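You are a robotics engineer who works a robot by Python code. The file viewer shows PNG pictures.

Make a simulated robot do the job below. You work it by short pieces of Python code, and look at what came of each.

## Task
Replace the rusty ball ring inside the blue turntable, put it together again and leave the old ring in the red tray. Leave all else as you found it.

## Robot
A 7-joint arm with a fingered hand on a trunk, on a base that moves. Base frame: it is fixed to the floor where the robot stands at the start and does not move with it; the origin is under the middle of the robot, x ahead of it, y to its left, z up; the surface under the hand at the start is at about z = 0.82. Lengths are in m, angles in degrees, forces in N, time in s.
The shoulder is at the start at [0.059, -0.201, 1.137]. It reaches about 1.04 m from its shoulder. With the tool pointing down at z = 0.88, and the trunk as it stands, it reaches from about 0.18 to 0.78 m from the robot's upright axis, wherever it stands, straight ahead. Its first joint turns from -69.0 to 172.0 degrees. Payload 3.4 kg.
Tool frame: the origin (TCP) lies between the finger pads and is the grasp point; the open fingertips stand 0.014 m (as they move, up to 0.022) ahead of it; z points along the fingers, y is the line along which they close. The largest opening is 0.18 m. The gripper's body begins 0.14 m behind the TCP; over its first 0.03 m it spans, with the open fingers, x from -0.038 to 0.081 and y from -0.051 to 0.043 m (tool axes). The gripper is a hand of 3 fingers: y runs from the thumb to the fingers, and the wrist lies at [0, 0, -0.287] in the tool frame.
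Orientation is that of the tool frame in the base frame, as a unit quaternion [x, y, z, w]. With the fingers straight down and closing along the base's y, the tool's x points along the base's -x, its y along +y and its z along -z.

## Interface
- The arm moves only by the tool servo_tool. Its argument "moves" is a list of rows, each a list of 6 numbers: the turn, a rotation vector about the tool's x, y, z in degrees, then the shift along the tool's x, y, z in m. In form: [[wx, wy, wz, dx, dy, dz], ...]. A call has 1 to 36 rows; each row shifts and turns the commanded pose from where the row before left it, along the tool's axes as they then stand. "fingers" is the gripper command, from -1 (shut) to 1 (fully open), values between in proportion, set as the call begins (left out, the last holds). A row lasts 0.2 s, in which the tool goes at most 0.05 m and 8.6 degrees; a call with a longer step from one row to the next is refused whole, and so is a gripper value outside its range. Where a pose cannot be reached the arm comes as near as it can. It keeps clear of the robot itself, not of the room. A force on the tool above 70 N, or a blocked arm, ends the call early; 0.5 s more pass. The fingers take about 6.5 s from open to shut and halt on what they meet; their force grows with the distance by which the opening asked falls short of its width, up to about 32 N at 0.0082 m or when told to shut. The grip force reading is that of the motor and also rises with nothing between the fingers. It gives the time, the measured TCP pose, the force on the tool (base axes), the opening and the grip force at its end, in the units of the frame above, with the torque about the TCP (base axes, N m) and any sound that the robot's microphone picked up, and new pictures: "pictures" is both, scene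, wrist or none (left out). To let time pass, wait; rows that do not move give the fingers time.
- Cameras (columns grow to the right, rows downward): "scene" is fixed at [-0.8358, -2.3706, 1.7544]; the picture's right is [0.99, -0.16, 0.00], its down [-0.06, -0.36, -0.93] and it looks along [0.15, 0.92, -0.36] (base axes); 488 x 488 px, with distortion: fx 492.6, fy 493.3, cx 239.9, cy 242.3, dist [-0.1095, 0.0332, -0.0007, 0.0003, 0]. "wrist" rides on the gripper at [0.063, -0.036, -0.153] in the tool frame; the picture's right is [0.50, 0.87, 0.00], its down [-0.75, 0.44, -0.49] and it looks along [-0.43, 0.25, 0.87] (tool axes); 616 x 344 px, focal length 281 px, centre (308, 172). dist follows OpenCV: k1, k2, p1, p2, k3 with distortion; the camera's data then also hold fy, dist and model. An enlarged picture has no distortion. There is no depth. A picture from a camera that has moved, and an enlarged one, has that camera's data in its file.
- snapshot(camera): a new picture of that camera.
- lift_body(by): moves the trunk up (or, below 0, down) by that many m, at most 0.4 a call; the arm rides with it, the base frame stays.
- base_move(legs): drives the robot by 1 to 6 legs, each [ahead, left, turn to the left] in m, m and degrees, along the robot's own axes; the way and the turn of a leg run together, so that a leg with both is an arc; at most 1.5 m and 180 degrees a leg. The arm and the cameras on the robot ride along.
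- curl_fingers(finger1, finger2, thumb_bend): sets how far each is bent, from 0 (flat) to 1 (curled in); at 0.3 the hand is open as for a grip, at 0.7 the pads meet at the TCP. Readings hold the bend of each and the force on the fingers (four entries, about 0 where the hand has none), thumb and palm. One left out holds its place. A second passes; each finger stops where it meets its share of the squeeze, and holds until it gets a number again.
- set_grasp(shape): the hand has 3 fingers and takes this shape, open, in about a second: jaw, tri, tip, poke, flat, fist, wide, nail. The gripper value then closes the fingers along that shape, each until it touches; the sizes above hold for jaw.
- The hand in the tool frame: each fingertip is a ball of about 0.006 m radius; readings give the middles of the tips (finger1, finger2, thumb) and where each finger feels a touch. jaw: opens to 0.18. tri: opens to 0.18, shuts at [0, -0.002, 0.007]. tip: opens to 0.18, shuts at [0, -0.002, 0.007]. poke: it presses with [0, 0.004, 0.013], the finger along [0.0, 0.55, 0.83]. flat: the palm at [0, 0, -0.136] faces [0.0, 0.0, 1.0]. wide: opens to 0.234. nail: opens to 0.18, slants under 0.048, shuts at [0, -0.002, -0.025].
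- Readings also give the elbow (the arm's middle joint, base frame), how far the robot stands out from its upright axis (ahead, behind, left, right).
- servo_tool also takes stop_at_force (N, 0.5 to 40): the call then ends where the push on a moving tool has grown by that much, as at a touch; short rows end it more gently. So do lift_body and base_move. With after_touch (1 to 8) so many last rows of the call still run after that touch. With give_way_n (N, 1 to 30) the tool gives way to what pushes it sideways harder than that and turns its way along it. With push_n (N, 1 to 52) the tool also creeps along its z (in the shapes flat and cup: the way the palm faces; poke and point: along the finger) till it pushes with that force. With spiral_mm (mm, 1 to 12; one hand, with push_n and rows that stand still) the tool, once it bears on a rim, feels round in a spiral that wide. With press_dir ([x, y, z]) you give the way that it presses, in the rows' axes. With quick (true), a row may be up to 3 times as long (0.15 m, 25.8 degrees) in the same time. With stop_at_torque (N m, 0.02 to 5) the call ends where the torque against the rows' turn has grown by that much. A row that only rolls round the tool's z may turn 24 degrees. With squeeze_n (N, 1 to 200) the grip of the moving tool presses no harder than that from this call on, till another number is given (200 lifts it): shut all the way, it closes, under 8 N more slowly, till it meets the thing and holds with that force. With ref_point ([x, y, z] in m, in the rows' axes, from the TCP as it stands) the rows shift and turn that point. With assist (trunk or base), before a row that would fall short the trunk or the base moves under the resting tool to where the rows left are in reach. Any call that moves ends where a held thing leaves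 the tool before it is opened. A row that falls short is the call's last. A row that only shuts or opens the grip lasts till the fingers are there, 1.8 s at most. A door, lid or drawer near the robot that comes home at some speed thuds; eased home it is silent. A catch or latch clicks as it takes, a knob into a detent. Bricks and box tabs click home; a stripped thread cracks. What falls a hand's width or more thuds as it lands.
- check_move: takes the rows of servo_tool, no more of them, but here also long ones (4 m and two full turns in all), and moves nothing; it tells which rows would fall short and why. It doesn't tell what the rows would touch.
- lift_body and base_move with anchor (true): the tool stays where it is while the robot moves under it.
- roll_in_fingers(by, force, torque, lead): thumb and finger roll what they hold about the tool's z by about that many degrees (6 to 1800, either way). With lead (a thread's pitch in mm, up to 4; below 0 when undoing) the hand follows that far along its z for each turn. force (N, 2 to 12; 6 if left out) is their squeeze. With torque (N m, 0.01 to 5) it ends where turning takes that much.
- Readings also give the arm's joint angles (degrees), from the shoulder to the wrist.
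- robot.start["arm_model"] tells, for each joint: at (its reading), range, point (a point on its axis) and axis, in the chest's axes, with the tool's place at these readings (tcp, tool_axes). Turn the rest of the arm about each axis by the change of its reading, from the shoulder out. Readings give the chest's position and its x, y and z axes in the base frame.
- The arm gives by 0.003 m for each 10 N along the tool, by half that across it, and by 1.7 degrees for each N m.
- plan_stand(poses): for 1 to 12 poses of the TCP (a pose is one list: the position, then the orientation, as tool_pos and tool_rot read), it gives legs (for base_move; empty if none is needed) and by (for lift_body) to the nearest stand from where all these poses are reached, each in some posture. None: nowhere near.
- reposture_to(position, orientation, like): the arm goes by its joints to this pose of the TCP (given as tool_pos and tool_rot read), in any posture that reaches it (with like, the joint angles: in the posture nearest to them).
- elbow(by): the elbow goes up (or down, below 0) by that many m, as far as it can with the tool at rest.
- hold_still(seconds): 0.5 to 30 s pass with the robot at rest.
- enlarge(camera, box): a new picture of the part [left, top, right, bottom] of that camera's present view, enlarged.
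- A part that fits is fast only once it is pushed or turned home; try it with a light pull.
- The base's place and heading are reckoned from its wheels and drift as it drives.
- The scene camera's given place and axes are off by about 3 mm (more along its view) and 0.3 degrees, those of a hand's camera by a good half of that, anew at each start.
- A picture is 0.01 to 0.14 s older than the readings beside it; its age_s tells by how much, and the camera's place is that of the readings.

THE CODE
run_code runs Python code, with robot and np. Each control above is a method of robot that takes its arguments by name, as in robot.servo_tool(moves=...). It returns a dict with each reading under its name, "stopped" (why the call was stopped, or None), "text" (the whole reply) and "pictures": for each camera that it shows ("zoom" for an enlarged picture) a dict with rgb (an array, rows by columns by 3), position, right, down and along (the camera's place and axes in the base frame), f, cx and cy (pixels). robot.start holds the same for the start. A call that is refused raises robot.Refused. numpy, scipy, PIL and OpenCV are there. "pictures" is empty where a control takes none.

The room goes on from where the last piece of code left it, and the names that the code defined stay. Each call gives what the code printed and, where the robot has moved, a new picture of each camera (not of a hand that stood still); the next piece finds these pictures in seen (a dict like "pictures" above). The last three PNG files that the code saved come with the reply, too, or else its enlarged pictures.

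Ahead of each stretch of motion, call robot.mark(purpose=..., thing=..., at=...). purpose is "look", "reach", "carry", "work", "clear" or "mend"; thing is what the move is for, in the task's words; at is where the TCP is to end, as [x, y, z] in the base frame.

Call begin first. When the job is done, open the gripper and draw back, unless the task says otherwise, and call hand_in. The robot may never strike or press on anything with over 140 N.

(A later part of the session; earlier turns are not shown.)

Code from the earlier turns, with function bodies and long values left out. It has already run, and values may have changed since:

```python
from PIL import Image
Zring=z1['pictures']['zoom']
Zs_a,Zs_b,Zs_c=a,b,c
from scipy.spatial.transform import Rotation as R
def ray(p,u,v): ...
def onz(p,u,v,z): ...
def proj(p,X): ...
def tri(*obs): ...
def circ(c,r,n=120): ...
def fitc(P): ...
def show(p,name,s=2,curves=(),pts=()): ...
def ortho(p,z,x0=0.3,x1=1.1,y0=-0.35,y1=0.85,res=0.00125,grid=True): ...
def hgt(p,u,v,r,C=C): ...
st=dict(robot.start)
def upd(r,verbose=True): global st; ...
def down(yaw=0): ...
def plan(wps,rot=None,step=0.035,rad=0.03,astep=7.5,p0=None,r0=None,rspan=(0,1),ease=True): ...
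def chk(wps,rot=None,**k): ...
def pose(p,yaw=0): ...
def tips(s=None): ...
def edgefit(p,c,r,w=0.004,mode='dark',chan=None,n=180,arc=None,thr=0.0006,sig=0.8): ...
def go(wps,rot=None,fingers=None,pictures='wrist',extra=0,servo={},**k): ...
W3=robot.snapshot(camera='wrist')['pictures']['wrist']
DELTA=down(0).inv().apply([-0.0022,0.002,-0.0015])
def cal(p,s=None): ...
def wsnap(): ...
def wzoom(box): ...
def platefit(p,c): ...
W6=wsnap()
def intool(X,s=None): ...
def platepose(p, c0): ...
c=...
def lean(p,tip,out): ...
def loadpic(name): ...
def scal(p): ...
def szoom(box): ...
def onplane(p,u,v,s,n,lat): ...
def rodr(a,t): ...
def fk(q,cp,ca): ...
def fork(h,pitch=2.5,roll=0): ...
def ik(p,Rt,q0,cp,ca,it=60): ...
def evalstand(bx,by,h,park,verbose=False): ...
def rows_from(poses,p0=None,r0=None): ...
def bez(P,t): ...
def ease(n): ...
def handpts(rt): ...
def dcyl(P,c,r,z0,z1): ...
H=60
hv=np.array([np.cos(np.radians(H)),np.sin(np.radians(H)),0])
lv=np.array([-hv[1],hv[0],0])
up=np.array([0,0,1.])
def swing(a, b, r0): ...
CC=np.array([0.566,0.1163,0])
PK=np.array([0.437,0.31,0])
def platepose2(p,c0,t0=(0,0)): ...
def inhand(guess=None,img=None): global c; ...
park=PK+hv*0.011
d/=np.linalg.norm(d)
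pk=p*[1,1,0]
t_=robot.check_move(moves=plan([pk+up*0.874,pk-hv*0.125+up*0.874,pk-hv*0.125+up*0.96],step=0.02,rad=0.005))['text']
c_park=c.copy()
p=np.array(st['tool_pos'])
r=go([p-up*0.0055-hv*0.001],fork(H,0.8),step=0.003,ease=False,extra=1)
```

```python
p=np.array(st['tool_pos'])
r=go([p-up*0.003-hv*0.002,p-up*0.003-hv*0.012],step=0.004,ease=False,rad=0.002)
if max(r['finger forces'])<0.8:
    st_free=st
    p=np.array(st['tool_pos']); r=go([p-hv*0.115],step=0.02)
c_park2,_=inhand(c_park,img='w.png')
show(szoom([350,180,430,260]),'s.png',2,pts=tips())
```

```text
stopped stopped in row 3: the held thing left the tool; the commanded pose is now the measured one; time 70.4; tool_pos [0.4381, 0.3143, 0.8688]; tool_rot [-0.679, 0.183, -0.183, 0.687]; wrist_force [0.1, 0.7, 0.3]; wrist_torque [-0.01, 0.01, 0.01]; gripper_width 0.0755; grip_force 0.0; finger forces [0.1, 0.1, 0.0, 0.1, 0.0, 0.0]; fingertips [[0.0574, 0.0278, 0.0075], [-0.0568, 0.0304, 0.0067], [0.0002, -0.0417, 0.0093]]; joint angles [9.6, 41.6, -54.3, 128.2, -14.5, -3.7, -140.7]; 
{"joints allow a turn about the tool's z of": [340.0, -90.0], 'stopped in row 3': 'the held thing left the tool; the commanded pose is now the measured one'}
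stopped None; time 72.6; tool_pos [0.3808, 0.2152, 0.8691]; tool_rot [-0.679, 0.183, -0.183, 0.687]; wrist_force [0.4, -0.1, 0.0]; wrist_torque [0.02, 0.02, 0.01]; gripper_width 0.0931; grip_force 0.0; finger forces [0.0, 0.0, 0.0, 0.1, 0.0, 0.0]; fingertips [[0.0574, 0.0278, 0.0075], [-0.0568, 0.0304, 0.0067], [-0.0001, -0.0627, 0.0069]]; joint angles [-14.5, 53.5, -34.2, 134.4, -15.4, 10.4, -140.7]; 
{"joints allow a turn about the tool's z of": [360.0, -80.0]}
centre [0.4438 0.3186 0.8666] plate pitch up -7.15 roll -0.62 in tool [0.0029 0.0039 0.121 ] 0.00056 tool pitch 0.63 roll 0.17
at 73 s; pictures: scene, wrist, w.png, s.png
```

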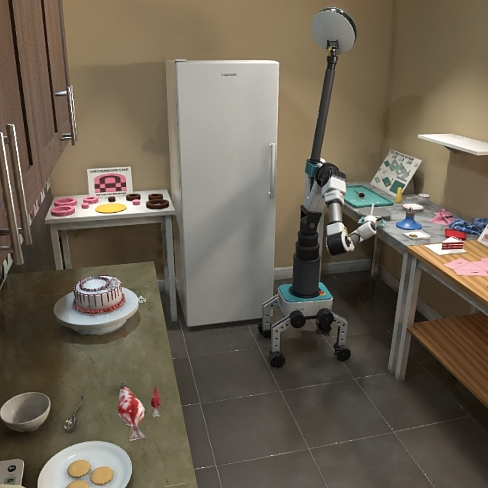

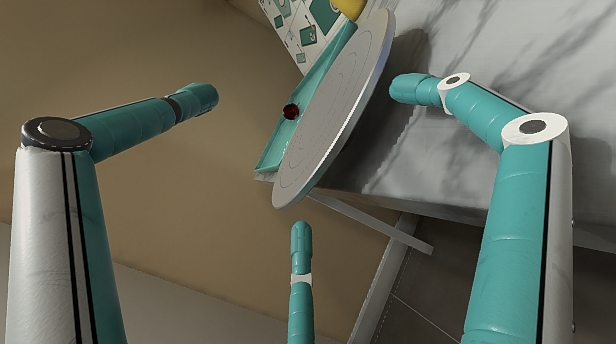

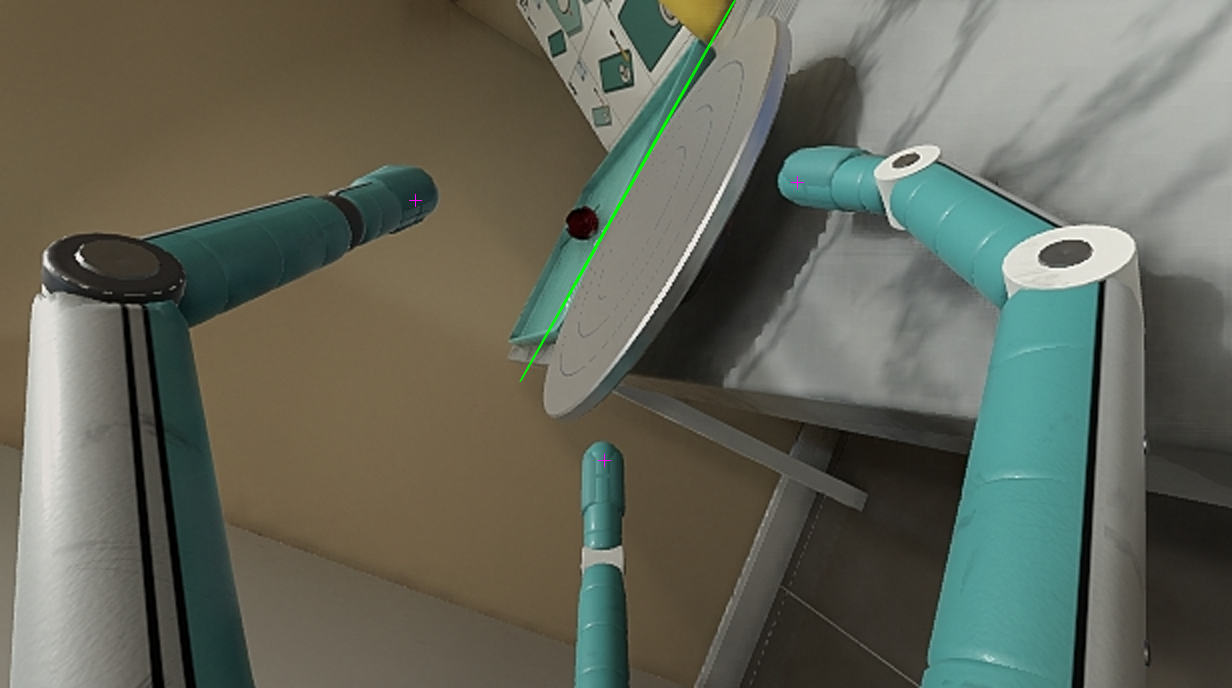

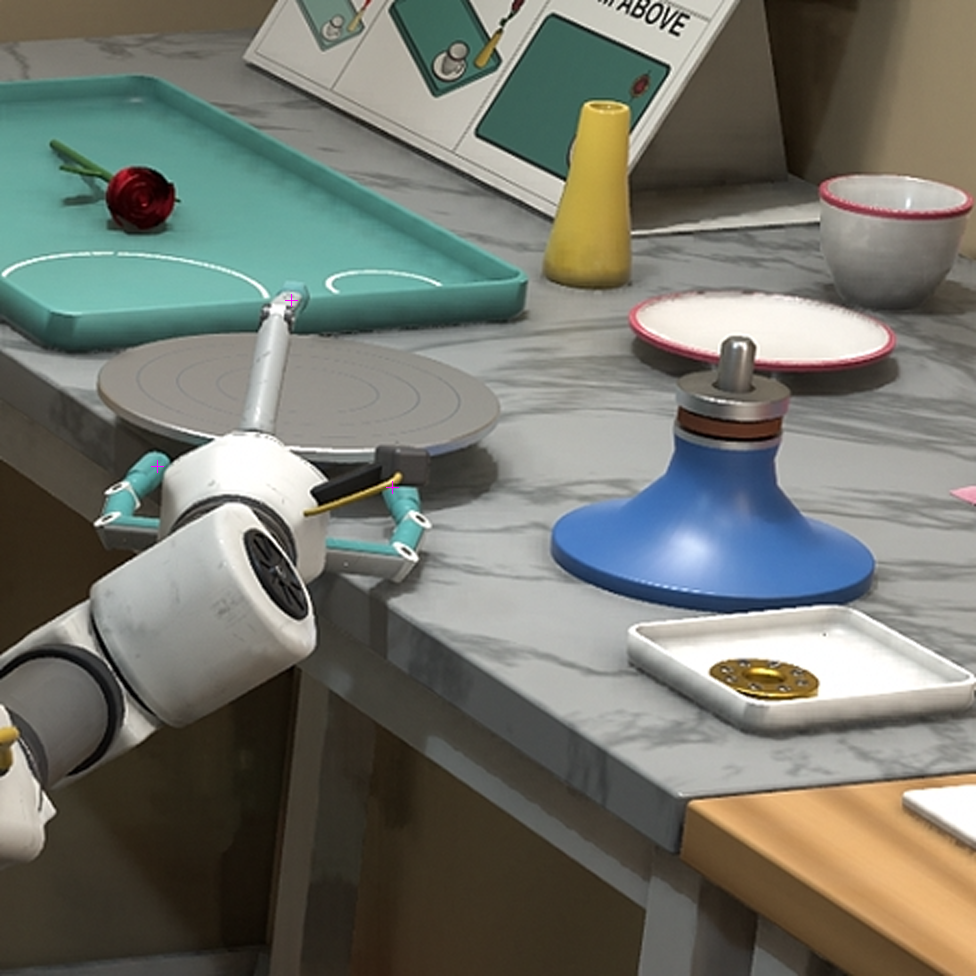

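```python
Zr=cal(Zring,robot.start); Zt=szoom([403,224,435,246])
show(Zt,'a.png',2)
print('ring',tri((scal(Zs_c),439/2,504/2),(Zr,286,121)))
for a_,b_ in (((181,408),(445,125)),((585,364),(374,329)),((850,510),(178,252)),((425,559),(220,32))): print('tray rim corner',tri((scal(Zs_c),a_[0]/2,a_[1]/2),(Zr,*b_)))
Image.fromarray(np.concatenate([ortho(Zr,z_,x0=0.44,x1=0.61,y0=-0.13,y1=0.03,res=0.0003,grid=0.02) for z_ in (0.832,0.838)],1)).save('o1.png')
Zred=szoom([435,222,472,248]); show(Zred,'b.png',2)
```

```text
ring (array([ 0.4958, -0.0673,  0.8327]), [np.float64(0.0006404526936875975), np.float64(0.0006404526936873567)])
tray rim corner (array([ 0.462 , -0.0035,  0.8351]), [np.float64(0.0025839312137486904), np.float64(0.0025839312137486367)])
tray rim corner (array([0.5739, 0.0094, 0.8358]), [np.float64(0.0006870699331125701), np.float64(0.0006870699331126846)])
tray rim corner (array([ 0.5831, -0.0932,  0.8356]), [np.float64(6.2219525594029e-05), np.float64(6.221952559439371e-05)])
tray rim corner (array([ 0.4734, -0.1035,  0.834 ]), [np.float64(0.00047419744921528887), np.float64(0.00047419744921524913)])
at 73 s; pictures: a.png, o1.png, b.png
```

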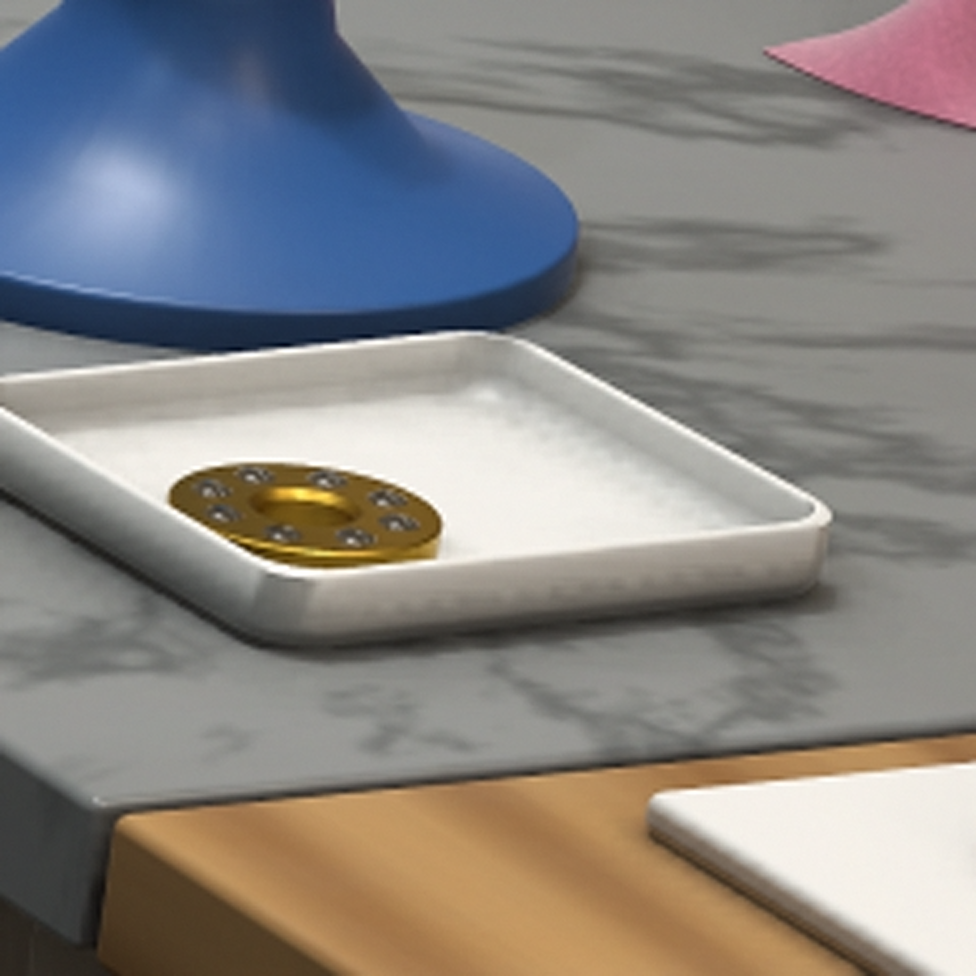

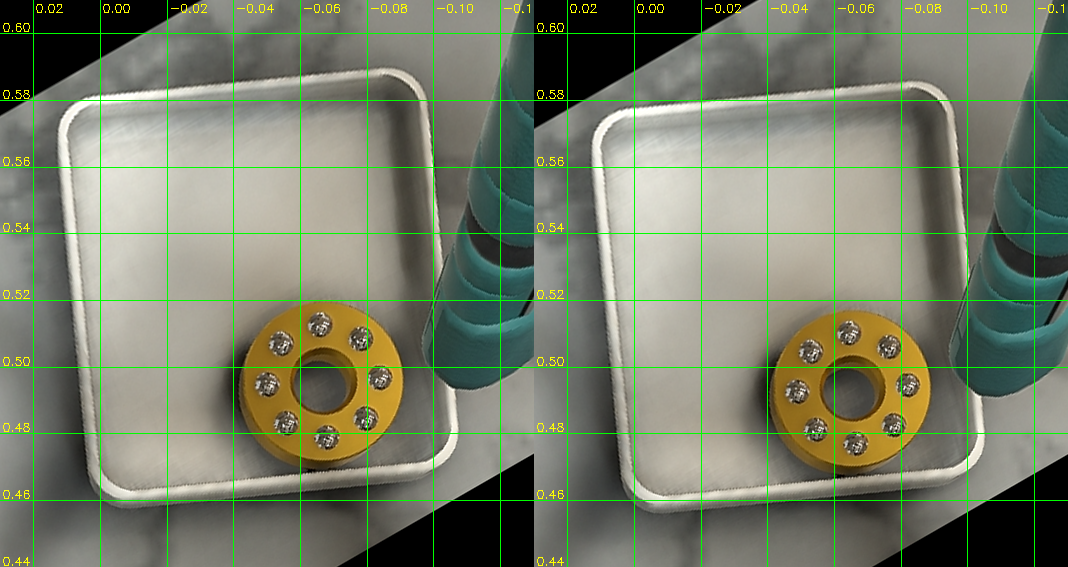

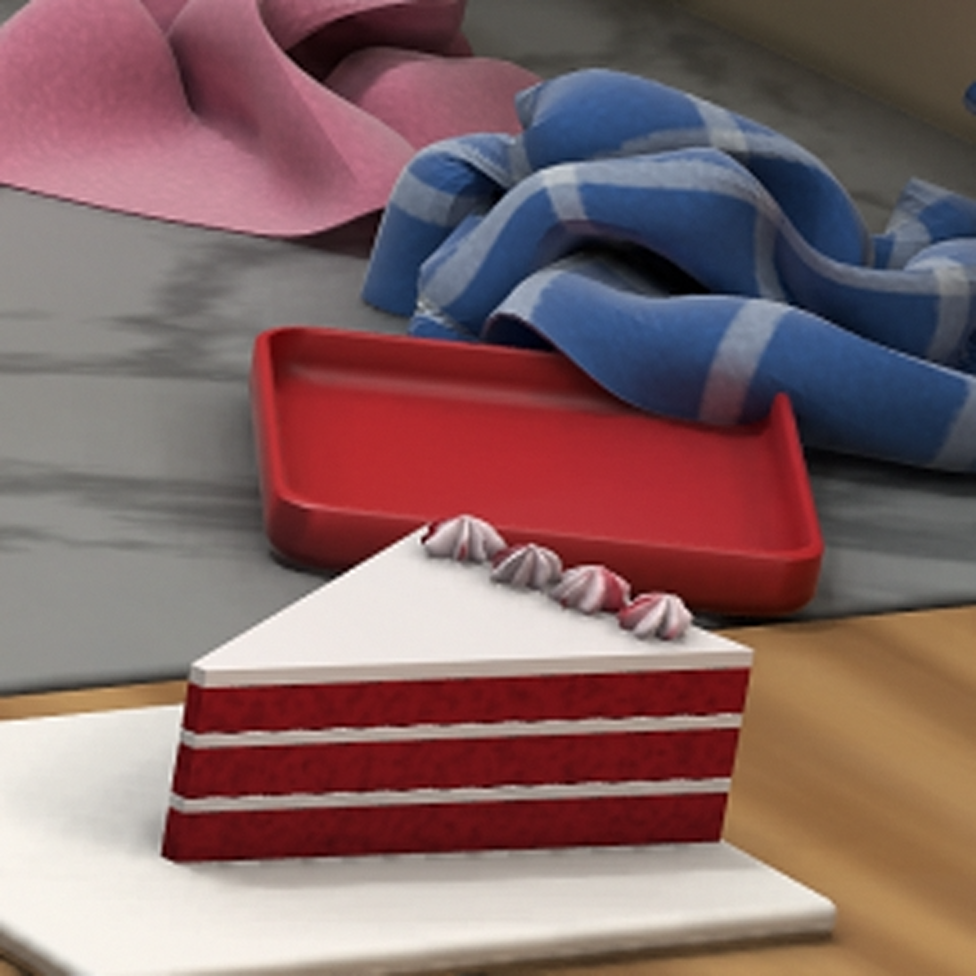

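```python
YW=-30
def swing2(t,yaw,pitch): return R.from_rotvec(-lv*np.radians(90+pitch)*(1-t))*down(150+(yaw-150)*t)
p0=np.array(st['tool_pos']); end=CC+up*0.965
poses=[(bez([p0,p0+up*0.12,end+[-0.08,0.03,0.06],end],t),swing2(t,YW,0.7)) for t in ease(27)]
print('clear plate',min(dcyl(p+r_.apply(handpts(0.066)),c_park,0.1,0.847,0.856) for p,r_ in poses),'pin',min(dcyl(p+r_.apply(handpts(0.066)),CC,0.03,0.82,0.935) for p,r_ in poses))
more=[(np.array(p),down(YW)) for p in ([0.566,0.117,0.9],[0.62,0.24,0.96],[0.62,0.24,0.83],[0.566,0.117,0.96],[0.76,-0.075,0.92],[0.76,-0.075,0.83],[0.495,-0.067,0.9],[0.495,-0.067,0.83])]
print(robot.check_move(moves=rows_from(poses+more))['text'])
print(max(np.linalg.norm(r_[:3]) for r_ in rows_from(poses)))
print([onz(Zred,u/2,v/2,0.835) for u,v in ((258,326),(782,385),(823,556),(275,503))])
```

```text
clear plate 0.01601182740001163 pin 0.034538980987319536
every row is in reach
fingertips at the last pose, as now bent (base frame): [[0.459, -0.014, 0.824], [0.56, -0.07, 0.824], [0.464, -0.122, 0.824]]
8.045244784566302
[array([0.7334, 0.0053, 0.835 ]), array([ 0.8265, -0.0497,  0.835 ]), array([ 0.7714, -0.1502,  0.835 ]), array([ 0.6739, -0.1011,  0.835 ])]
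at 73 s; pictures: scene, wrist
```

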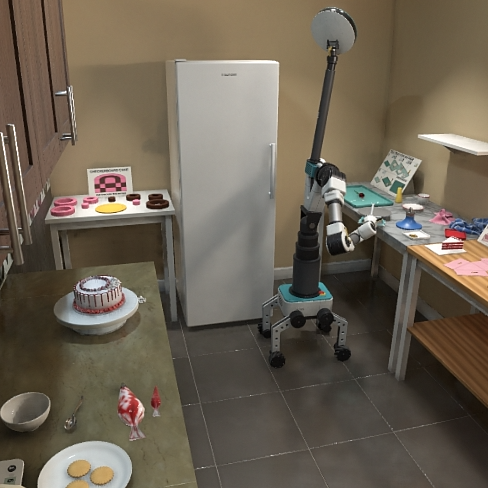

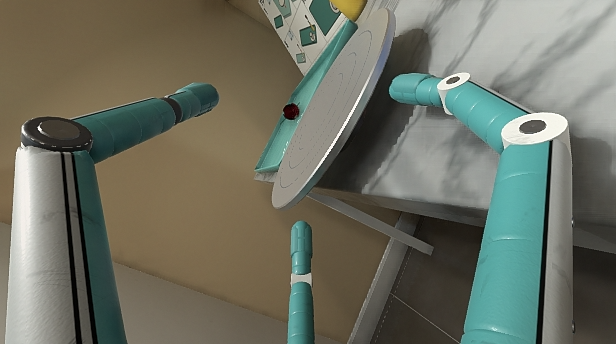

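```python
poses=[(bez([p0,p0+up*0.17,end+[-0.10,0.03,0.05],end],t),swing2(np.clip((t-0.06)/0.94,0,1),YW,0.7)) for t in ease(29)]
print('clear plate',min(dcyl(p+r_.apply(handpts(0.066)),c_park,0.1,0.847,0.856) for p,r_ in poses),'low',[round((p+r_.apply(handpts(0.075)))[:,2].min(),3) for p,r_ in poses[:8]],max(np.linalg.norm(r_[:3]) for r_ in rows_from(poses)))
robot.mark(purpose='reach',thing='steel washer on the ball ring',at=[0.566,0.117,0.912])
r=upd(robot.servo_tool(moves=rows_from(poses),fingers=-0.3,pictures='wrist')); print(r['shape'],r['elbow'])
Zw=wzoom([255,110,355,190]); show(Zw,'w.png',2,[circ(CC+up*0.909,0.027),circ(CC+up*0.934,0.005)],pts=tips())
show(szoom([380,180,440,240]),'s.png',2,pts=tips())
```

```text
clear plate 0.014386559790828077 low [np.float64(0.835), np.float64(0.847), np.float64(0.861), np.float64(0.87), np.float64(0.876), np.float64(0.883), np.float64(0.889), np.float64(0.895)] 7.925990865756069
stopped None; time 80.4; tool_pos [0.5649, 0.1158, 0.9647]; tool_rot [0.26, 0.965, -0.003, -0.002]; wrist_force [-0.3, 0.1, 0.9]; wrist_torque [0.01, 0.0, 0.02]; gripper_width 0.0819; grip_force 0.1; finger forces [0.1, 0.0, 0.1, 0.1, 0.0, 0.0]; fingertips [[0.0412, 0.0232, 0.0072], [-0.04, 0.0233, 0.0058], [0.0, -0.0486, 0.007]]; joint angles [104.1, 34.5, -82.8, 85.8, -85.3, 101.7, 171.8]; 
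{"joints allow a turn about the tool's z of": [0.0, -340.0]}
wide [0.3736, -0.1724, 1.1829]
at 80 s; pictures: scene, wrist, w.png, s.png
```

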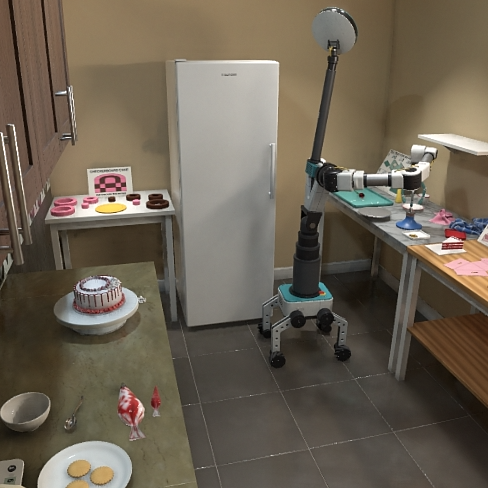

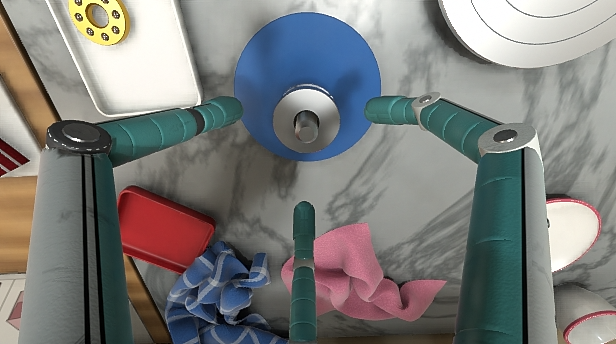

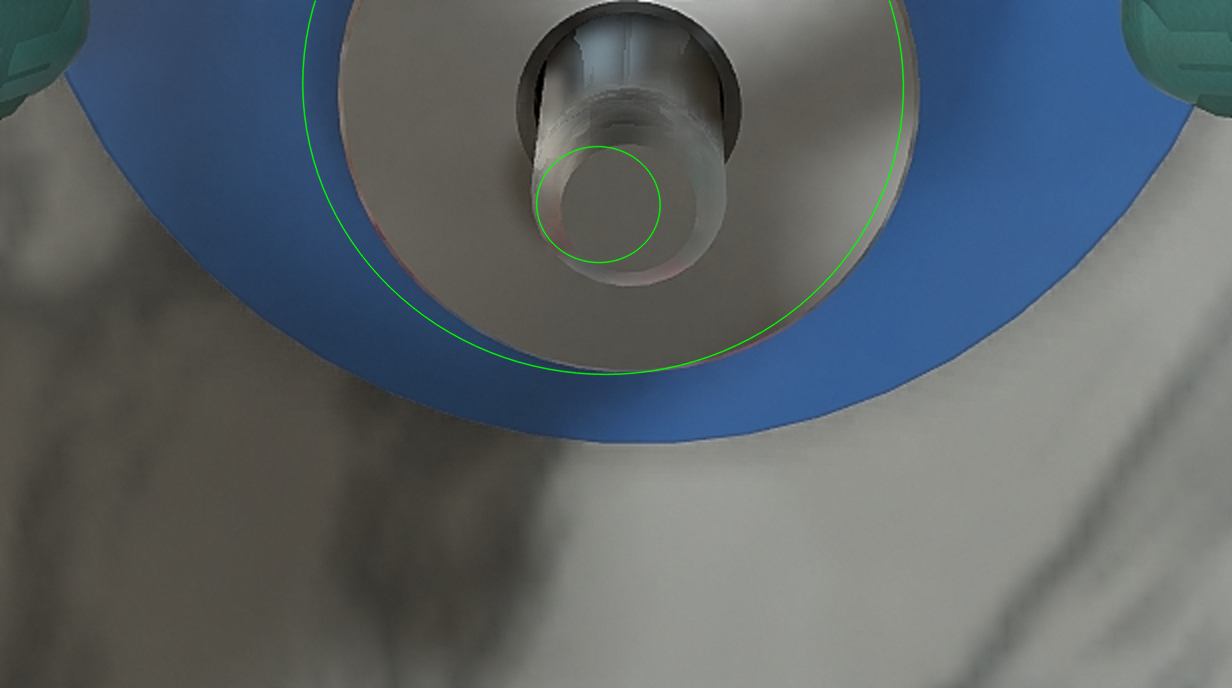

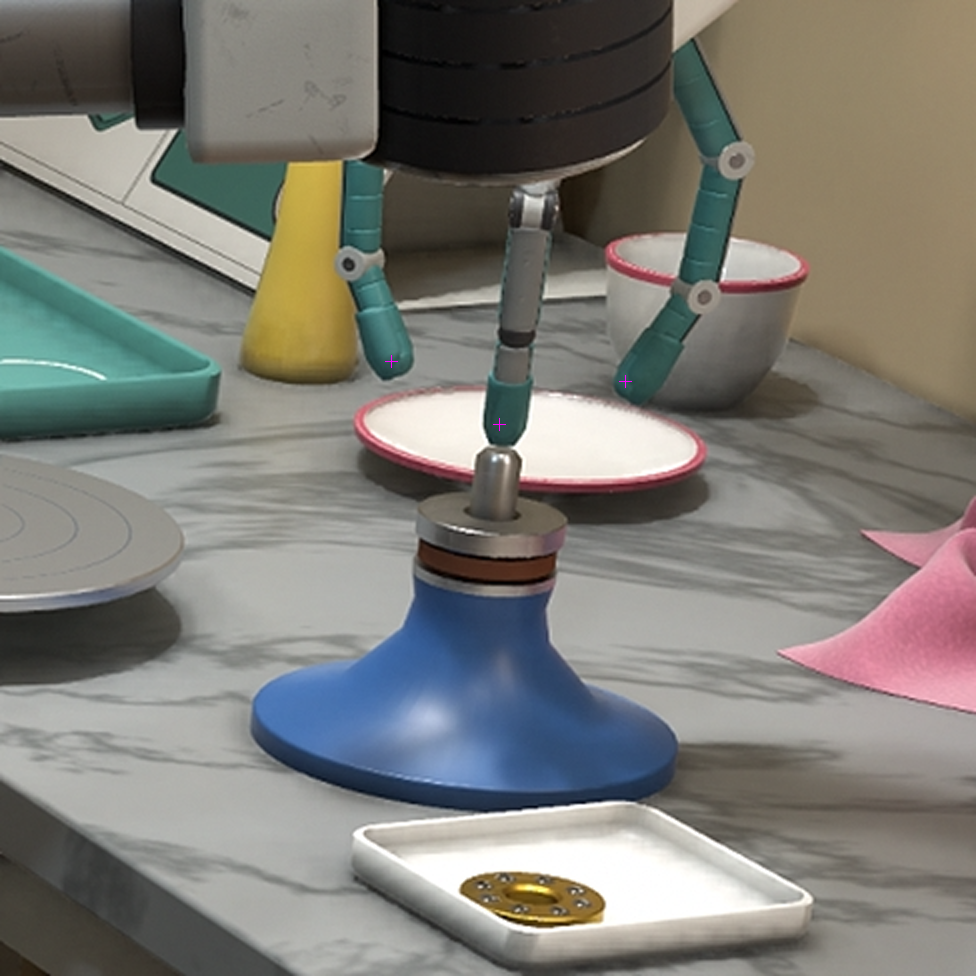

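```python
Zw=wzoom([250,75,362,160]); sA=st; ZwA=Zw
for z_ in (0.907,0.909,0.911): print(z_,edgefit(Zw,[0.5665,0.1187,z_],0.026,w=0.002,mode='edge',arc=(-100,100),thr=0.0002),edgefit(Zw,[0.5665,0.1187,z_],0.0101,w=0.001,mode='rise',arc=(70,290),thr=0.0002))
WA=wsnap(); print('foot',edgefit(WA,[0.5665,0.1187,0.828],0.075,w=0.004,mode='edge',chan=lambda g:g[...,2]-g[...,0],thr=0.0006))
show(Zw,'w.png',2,[circ([0.5665,0.1187,0.909],0.026),circ([0.5665,0.1187,0.934],0.0055)])
Zq=szoom([398,200,420,222]); show(Zq,'s.png',2,[circ([0.5665,0.1187,z_],r_) for z_,r_ in ((0.909,0.026),(0.901,0.026),(0.890,0.025),(0.934,0.0055))])
print('parked plate',platepose2(WA,c_park))
```

```text
0.907 (array([0.5674, 0.1184]), 0.02618, 141, 180) (array([0.5675, 0.1186]), 0.01025, 180, 180)
0.909 (array([0.5667, 0.1184]), 0.02593, 142, 180) (array([0.5668, 0.1186]), 0.01015, 180, 180)
0.911 (array([0.566 , 0.1184]), 0.02568, 144, 180) (array([0.5661, 0.1186]), 0.01006, 180, 180)
foot (array([0.5662, 0.1186]), 0.07487, 165, 180)
parked plate (array([0.4359, 0.3138, 0.8554]), array([ 0.2915, -0.2595]), 8.058317745470583e-06)
at 80 s; pictures: w.png, s.png
```

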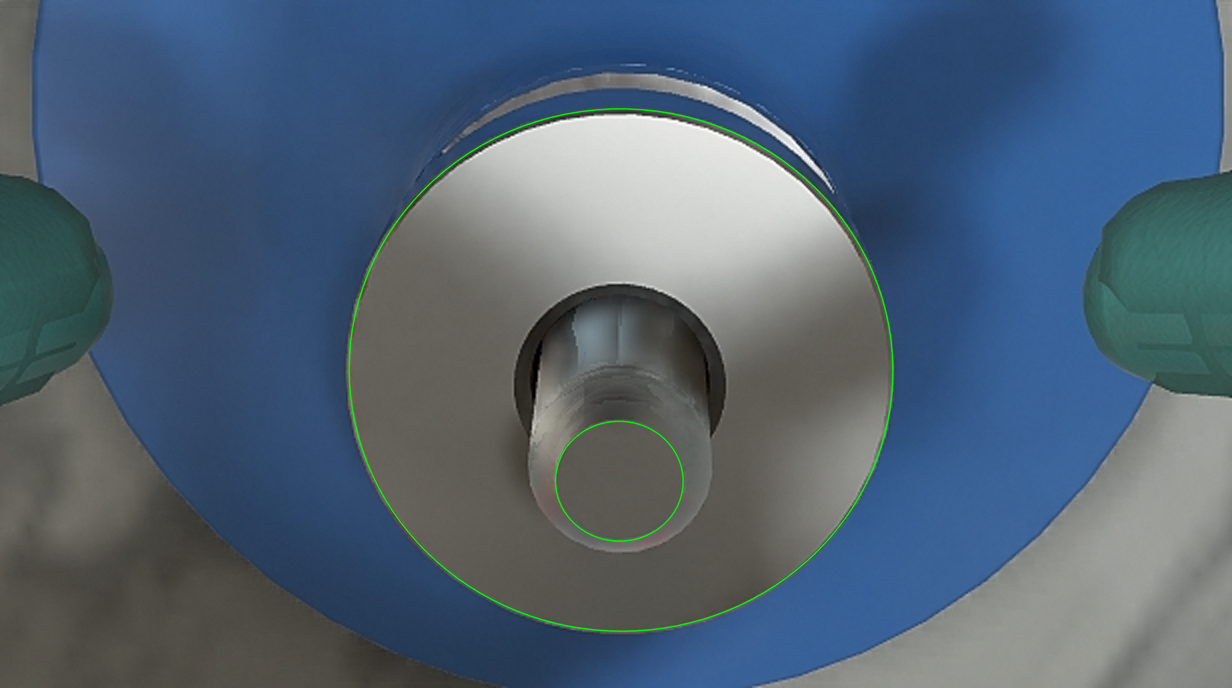

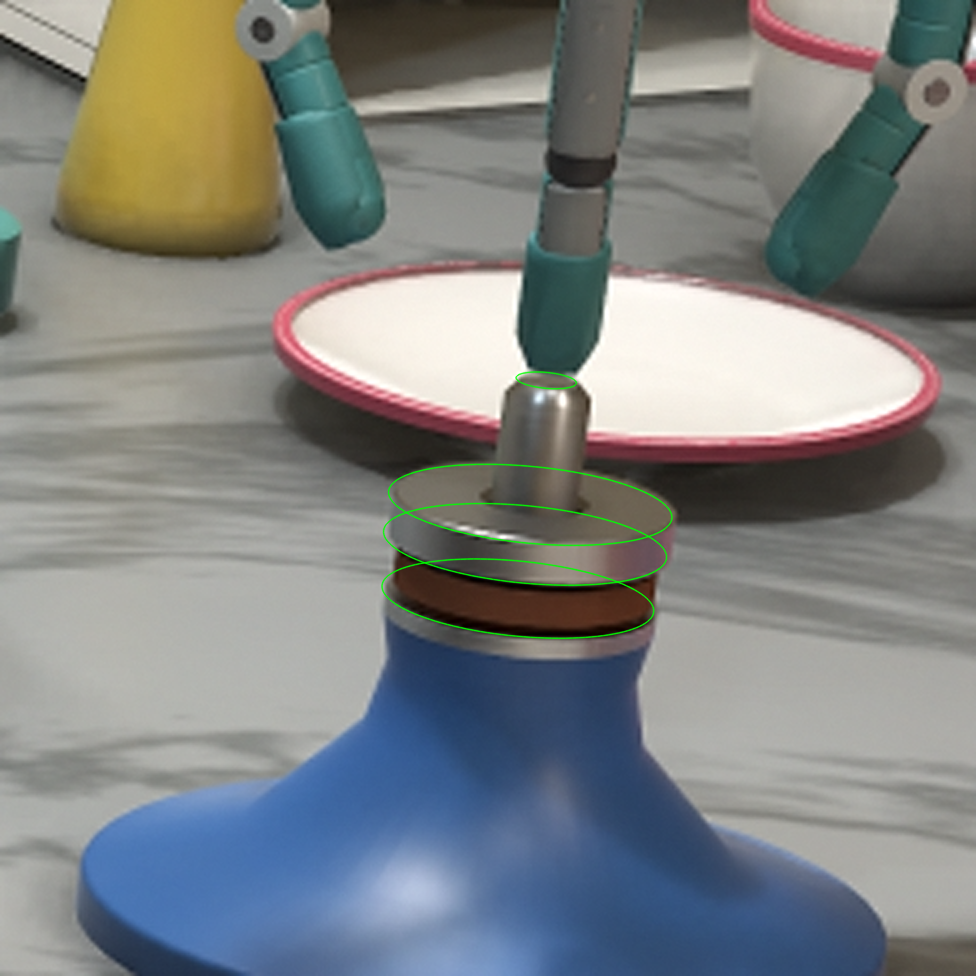

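```python
PIN=np.array([0.5666,0.1185,0]); RD=down(YW)
def fv(w): return 2*w/0.234-1
def discfit(p,c,r0,mode='edge',arc=None,w=0.003,chan=None):
    c=np.array(c,float)
    for i in range(3):
        cc,rr,n,m=edgefit(p,c,r0,w=w if i==0 else 0.0012,mode=mode,arc=arc,thr=0.0002,chan=chan)
        c=p['position']+(np.r_[cc,c[2]]-p['position'])*r0/rr
    return c,n,m
robot.mark(purpose='reach',thing='steel washer on the ball ring',at=[0.5666,0.1185,0.9115])
r=go([PIN+up*0.9115],RD,step=0.015,fingers=fv(0.066))
Zw=wzoom([235,100,375,220]); cw,n,m=discfit(Zw,PIN+up*0.909,0.02593); print(cw,n,m,intool(cw))
show(Zw,'w.png',2,[circ(cw,0.026)],pts=tips()); show(szoom([398,200,420,222]),'s.png',2,pts=tips())
```

```text
stopped None; time 82.1; tool_pos [0.5669, 0.12, 0.9131]; tool_rot [0.26, 0.966, 0.003, 0.002]; wrist_force [-0.4, 0.4, 0.3]; wrist_torque [-0.01, -0.01, 0.0]; gripper_width 0.0661; grip_force 0.0; finger forces [0.1, 0.1, 0.1, 0.1, 0.0, 0.0]; fingertips [[0.0336, 0.019, 0.0066], [-0.0345, 0.0191, 0.0075], [-0.0003, -0.0404, 0.0071]]; joint angles [99.8, 35.4, -84.2, 87.9, -88.6, 96.9, 172.3]; 
{"joints allow a turn about the tool's z of": [0.0, -340.0]}
[0.5673 0.118  0.9086] 159 180 [-0.0013 -0.0015  0.0045]
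at 82 s; pictures: scene, wrist, w.png, s.png
```

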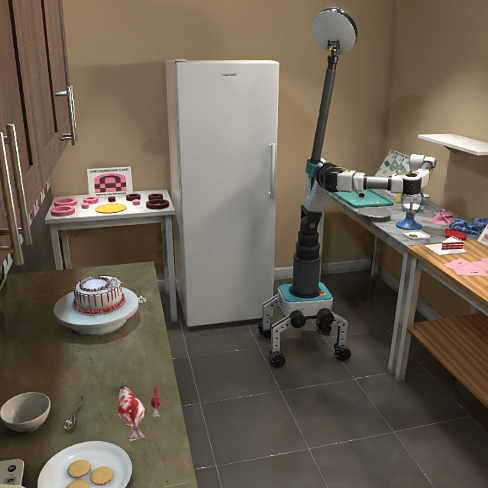

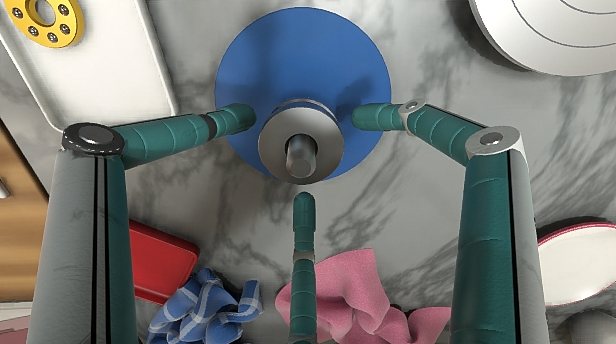

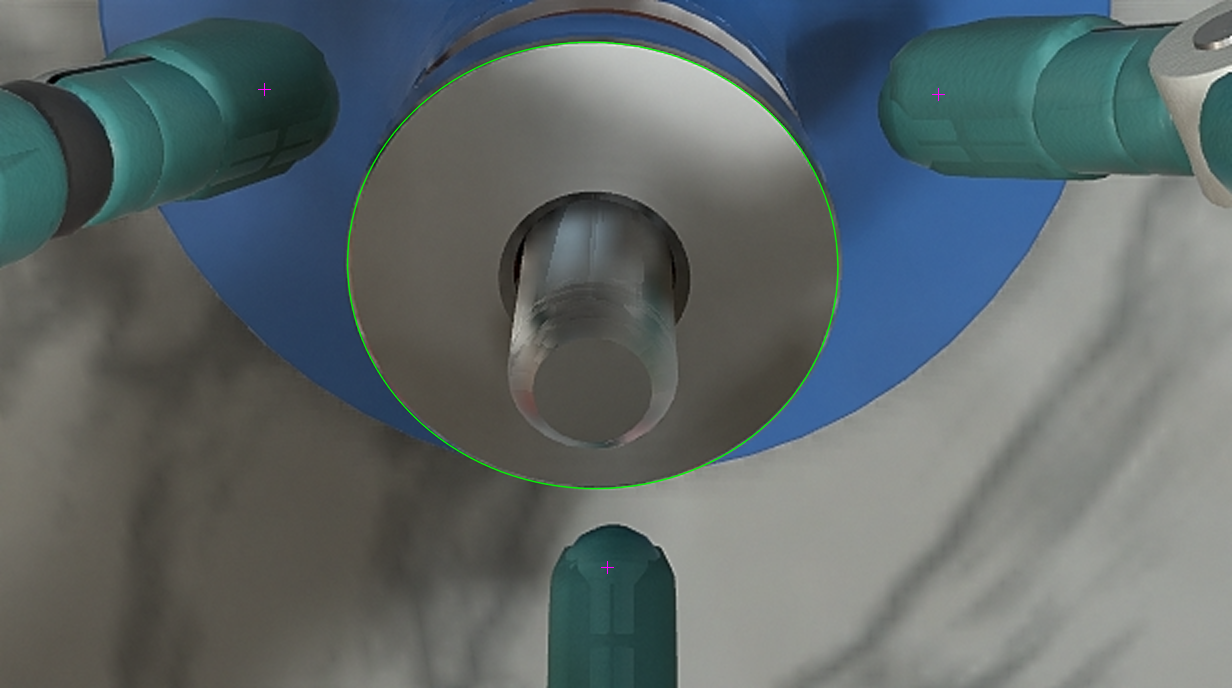

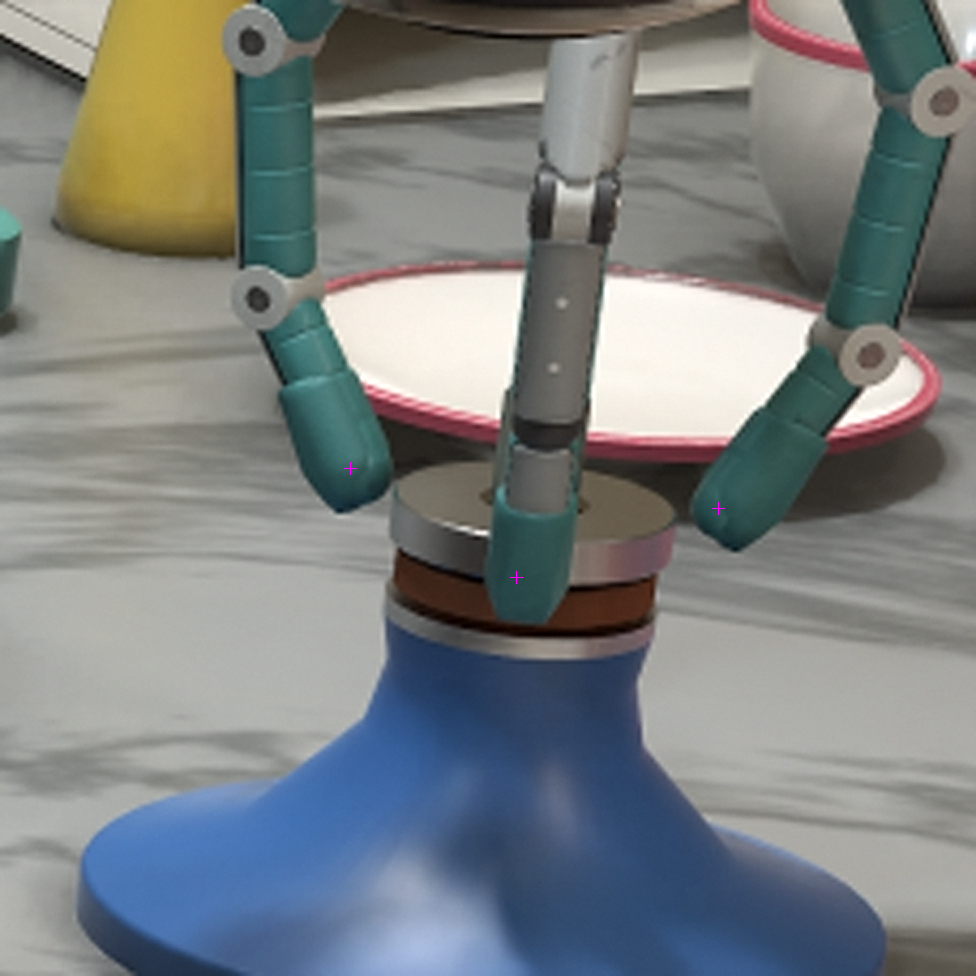

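```python
robot.mark(purpose='reach',thing='rusty ball ring',at=[0.567,0.118,0.9015])
r=upd(robot.servo_tool(moves=[[0,0,0,-0.0006,-0.0007,0.005],[0,0,0,-0.0005,-0.0006,0.0045],[0,0,0,0,0,0.002]],pictures='wrist'))
Zw=wzoom([235,105,375,225]); cw,n,m=discfit(Zw,PIN+up*0.909,0.02593); print(cw,n,m,intool(cw))
show(Zw,'w.png',2,[circ(cw,0.026)],pts=tips()); show(szoom([398,200,420,222]),'s.png',2,pts=tips())
```

```text
stopped None; time 83.1; tool_pos [0.5672, 0.1191, 0.9003]; tool_rot [0.259, 0.966, 0.003, 0.001]; wrist_force [-0.9, -1.1, 0.4]; wrist_torque [0.0, 0.01, 0.03]; gripper_width 0.0661; grip_force 0.0; finger forces [0.0, 0.1, 0.0, 0.0, 0.1, 0.0]; fingertips [[0.0336, 0.019, 0.0066], [-0.0345, 0.0191, 0.0075], [-0.0003, -0.0404, 0.0071]]; joint angles [98.9, 35.7, -84.5, 88.2, -89.3, 96.1, 172.2]; 
{"joints allow a turn about the tool's z of": [0.0, -340.0]}
[0.5662 0.1166 0.9086] 154 180 [-0.0004 -0.0026 -0.0083]
at 83 s; pictures: scene, wrist, w.png, s.png
```

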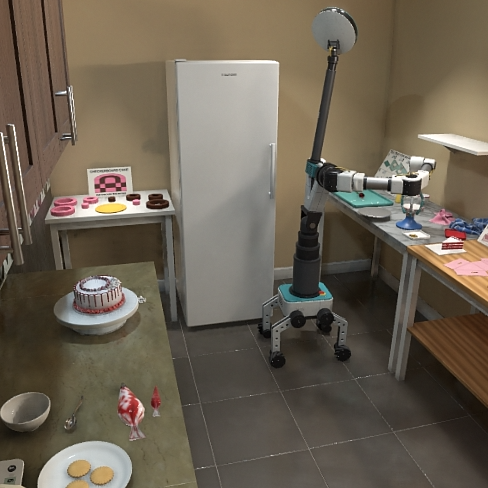

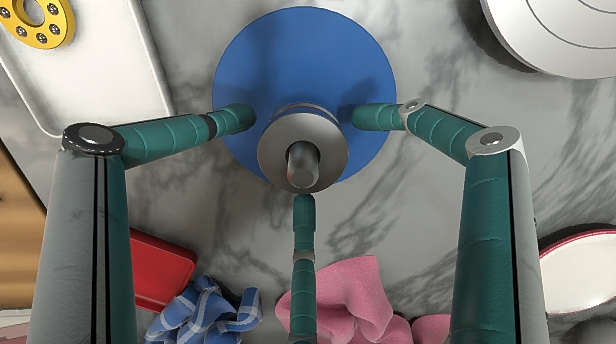

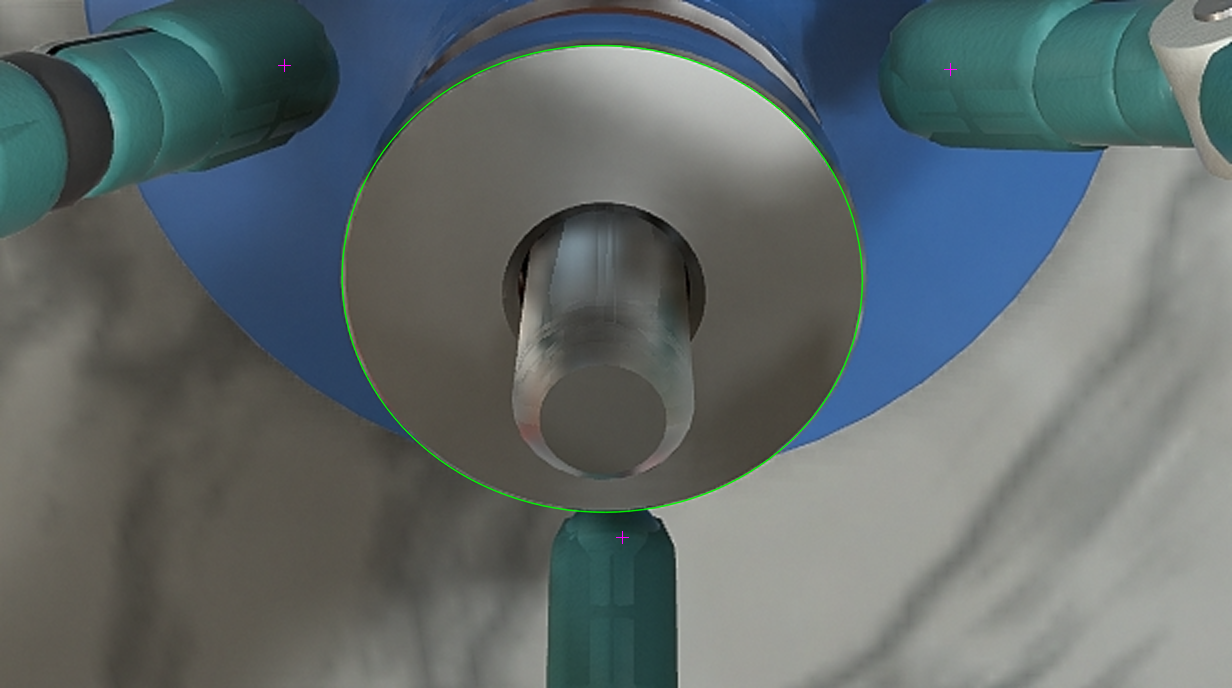

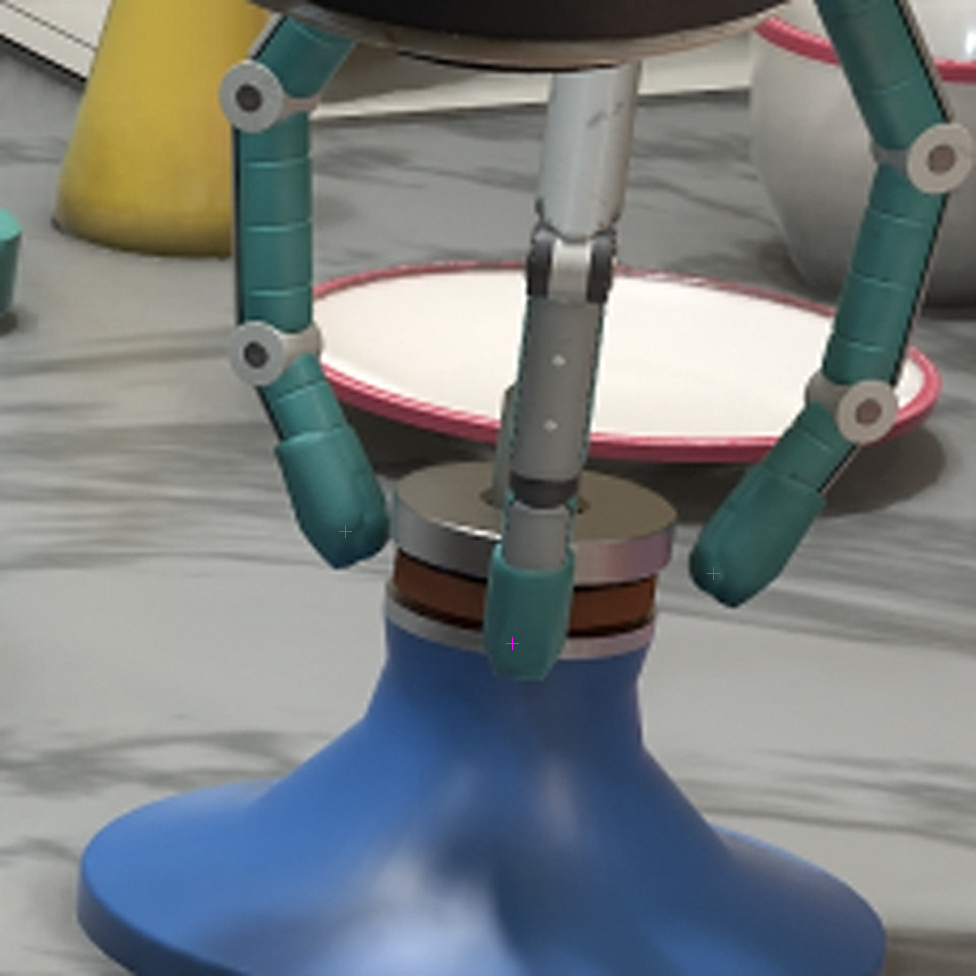

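```python
TP=np.array([0.0626,-0.0361,-0.1533]); TD=np.zeros(3)
def tcam(p):
    # the wrist camera in a frame H that is the tool frame turned to z up: (x,y,z)_H = (-x,y,-z)_tool
    F=np.array([-1,1,-1.]); q=dict(p); q['position']=(TP+TD)*F
    q['right']=np.array([0.5,0.866,0])*F; q['down']=np.array([-0.7537,0.4351,-0.4926])*F; q['along']=np.array([-0.4266,0.2463,0.8703])*F; return q
F=np.array([-1,1,-1.])
for p,tc in ((W3,[[0.087,0.0495,0.0004],[-0.0846,0.0488,-0.0012],[0.0004,-0.1007,-0.0016]]),(W6,[[0.0865,0.0493,-0.0147],[-0.0862,0.0488,-0.0106],[0.0008,-0.0992,-0.0155]]),(loadpic('060_wrist'),[[0.0871,0.0495,-0.013],[-0.0856,0.0479,-0.0103],[0.0,-0.0993,0.0017]])):
    c_,t_,e_=platepose2(tcam(p),[0,0,0.008]); print(c_*F,t_,e_,fitc(tc)[0],'delta',fitc(tc)[0]-(c_*F)[:2],'thumb rim z',-(c_[2]-0.1*np.radians(t_[0])),tc[2][2])
print(DELTA)
```

```text
[ 0.0003 -0.0031 -0.0047] [0.1541 0.0198] 6.225473261463332e-06 [ 0.0014 -0.0012] delta [0.0011 0.0018] thumb rim z -0.0044216783925088606 -0.0016
[-0.0013 -0.0014 -0.0182] [0.3193 0.0235] 8.818871189628097e-06 [0.0003 0.0001] delta [0.0016 0.0015] thumb rim z -0.017631312844385127 -0.0155
[-0.0008 -0.0033 -0.0119] [6.0084 0.086 ] 7.918641494283896e-06 [ 0.0012 -0.0001] delta [0.002  0.0032] thumb rim z -0.00143255732124533 0.0017
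[0.0022 0.002  0.0015]
at 83 s; pictures: none, as the robot has not moved
```

```python
TD=np.array([0.0014,0.0018,0.002])
cw,n,m=discfit(tcam(Zw),[0,-0.001,0.007],0.02593); cw=cw*F; print(cw,n,m)
r=upd(robot.servo_tool(moves=[[0,0,0,float(cw[0]),float(cw[1]),float(np.clip(cw[2]+0.007,-0.002,0.002))]]+[[0]*6]*5,fingers=fv(0.036),squeeze_n=14,pictures='wrist'))
Zw=wzoom([235,105,375,225]); cw,n,m=discfit(tcam(Zw),[0,0,0.007],0.02593); print(cw*F,n,m)
show(tcam(Zw),'w.png',2,[circ(cw,0.026)],pts=np.array(st['fingertips'])*F); show(szoom([398,200,420,222]),'s.png',2)
```

```text
[ 0.0001 -0.0011 -0.0063] 146 180
stopped None; time 84.8; tool_pos [0.5674, 0.1181, 0.9002]; tool_rot [0.26, 0.966, 0.004, 0.001]; wrist_force [-0.1, -0.4, 1.5]; wrist_torque [0.05, 0.04, 0.01]; gripper_width 0.0444; grip_force 14.0; finger forces [13.3, 10.5, 0.1, 0.1, 13.4, 0.0]; fingertips [[0.0243, 0.0142, 0.0068], [-0.0219, 0.0125, 0.0053], [-0.0005, -0.027, 0.0062]]; joint angles [98.8, 35.8, -84.5, 88.2, -89.3, 96.0, 172.1]; 
{'mean force': [-0.78, -0.29, 1.11], 'touch': [[0.0202, 0.0129, 0.0073], [-0.0185, 0.011, 0.0064], [-0.0001, -0.0237, 0.0057]], "joints allow a turn about the tool's z of": [0.0, -340.0]}
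[ 0.0003  0.0007 -0.0074] 134 180
at 85 s; pictures: scene, wrist, w.png, s.png
```

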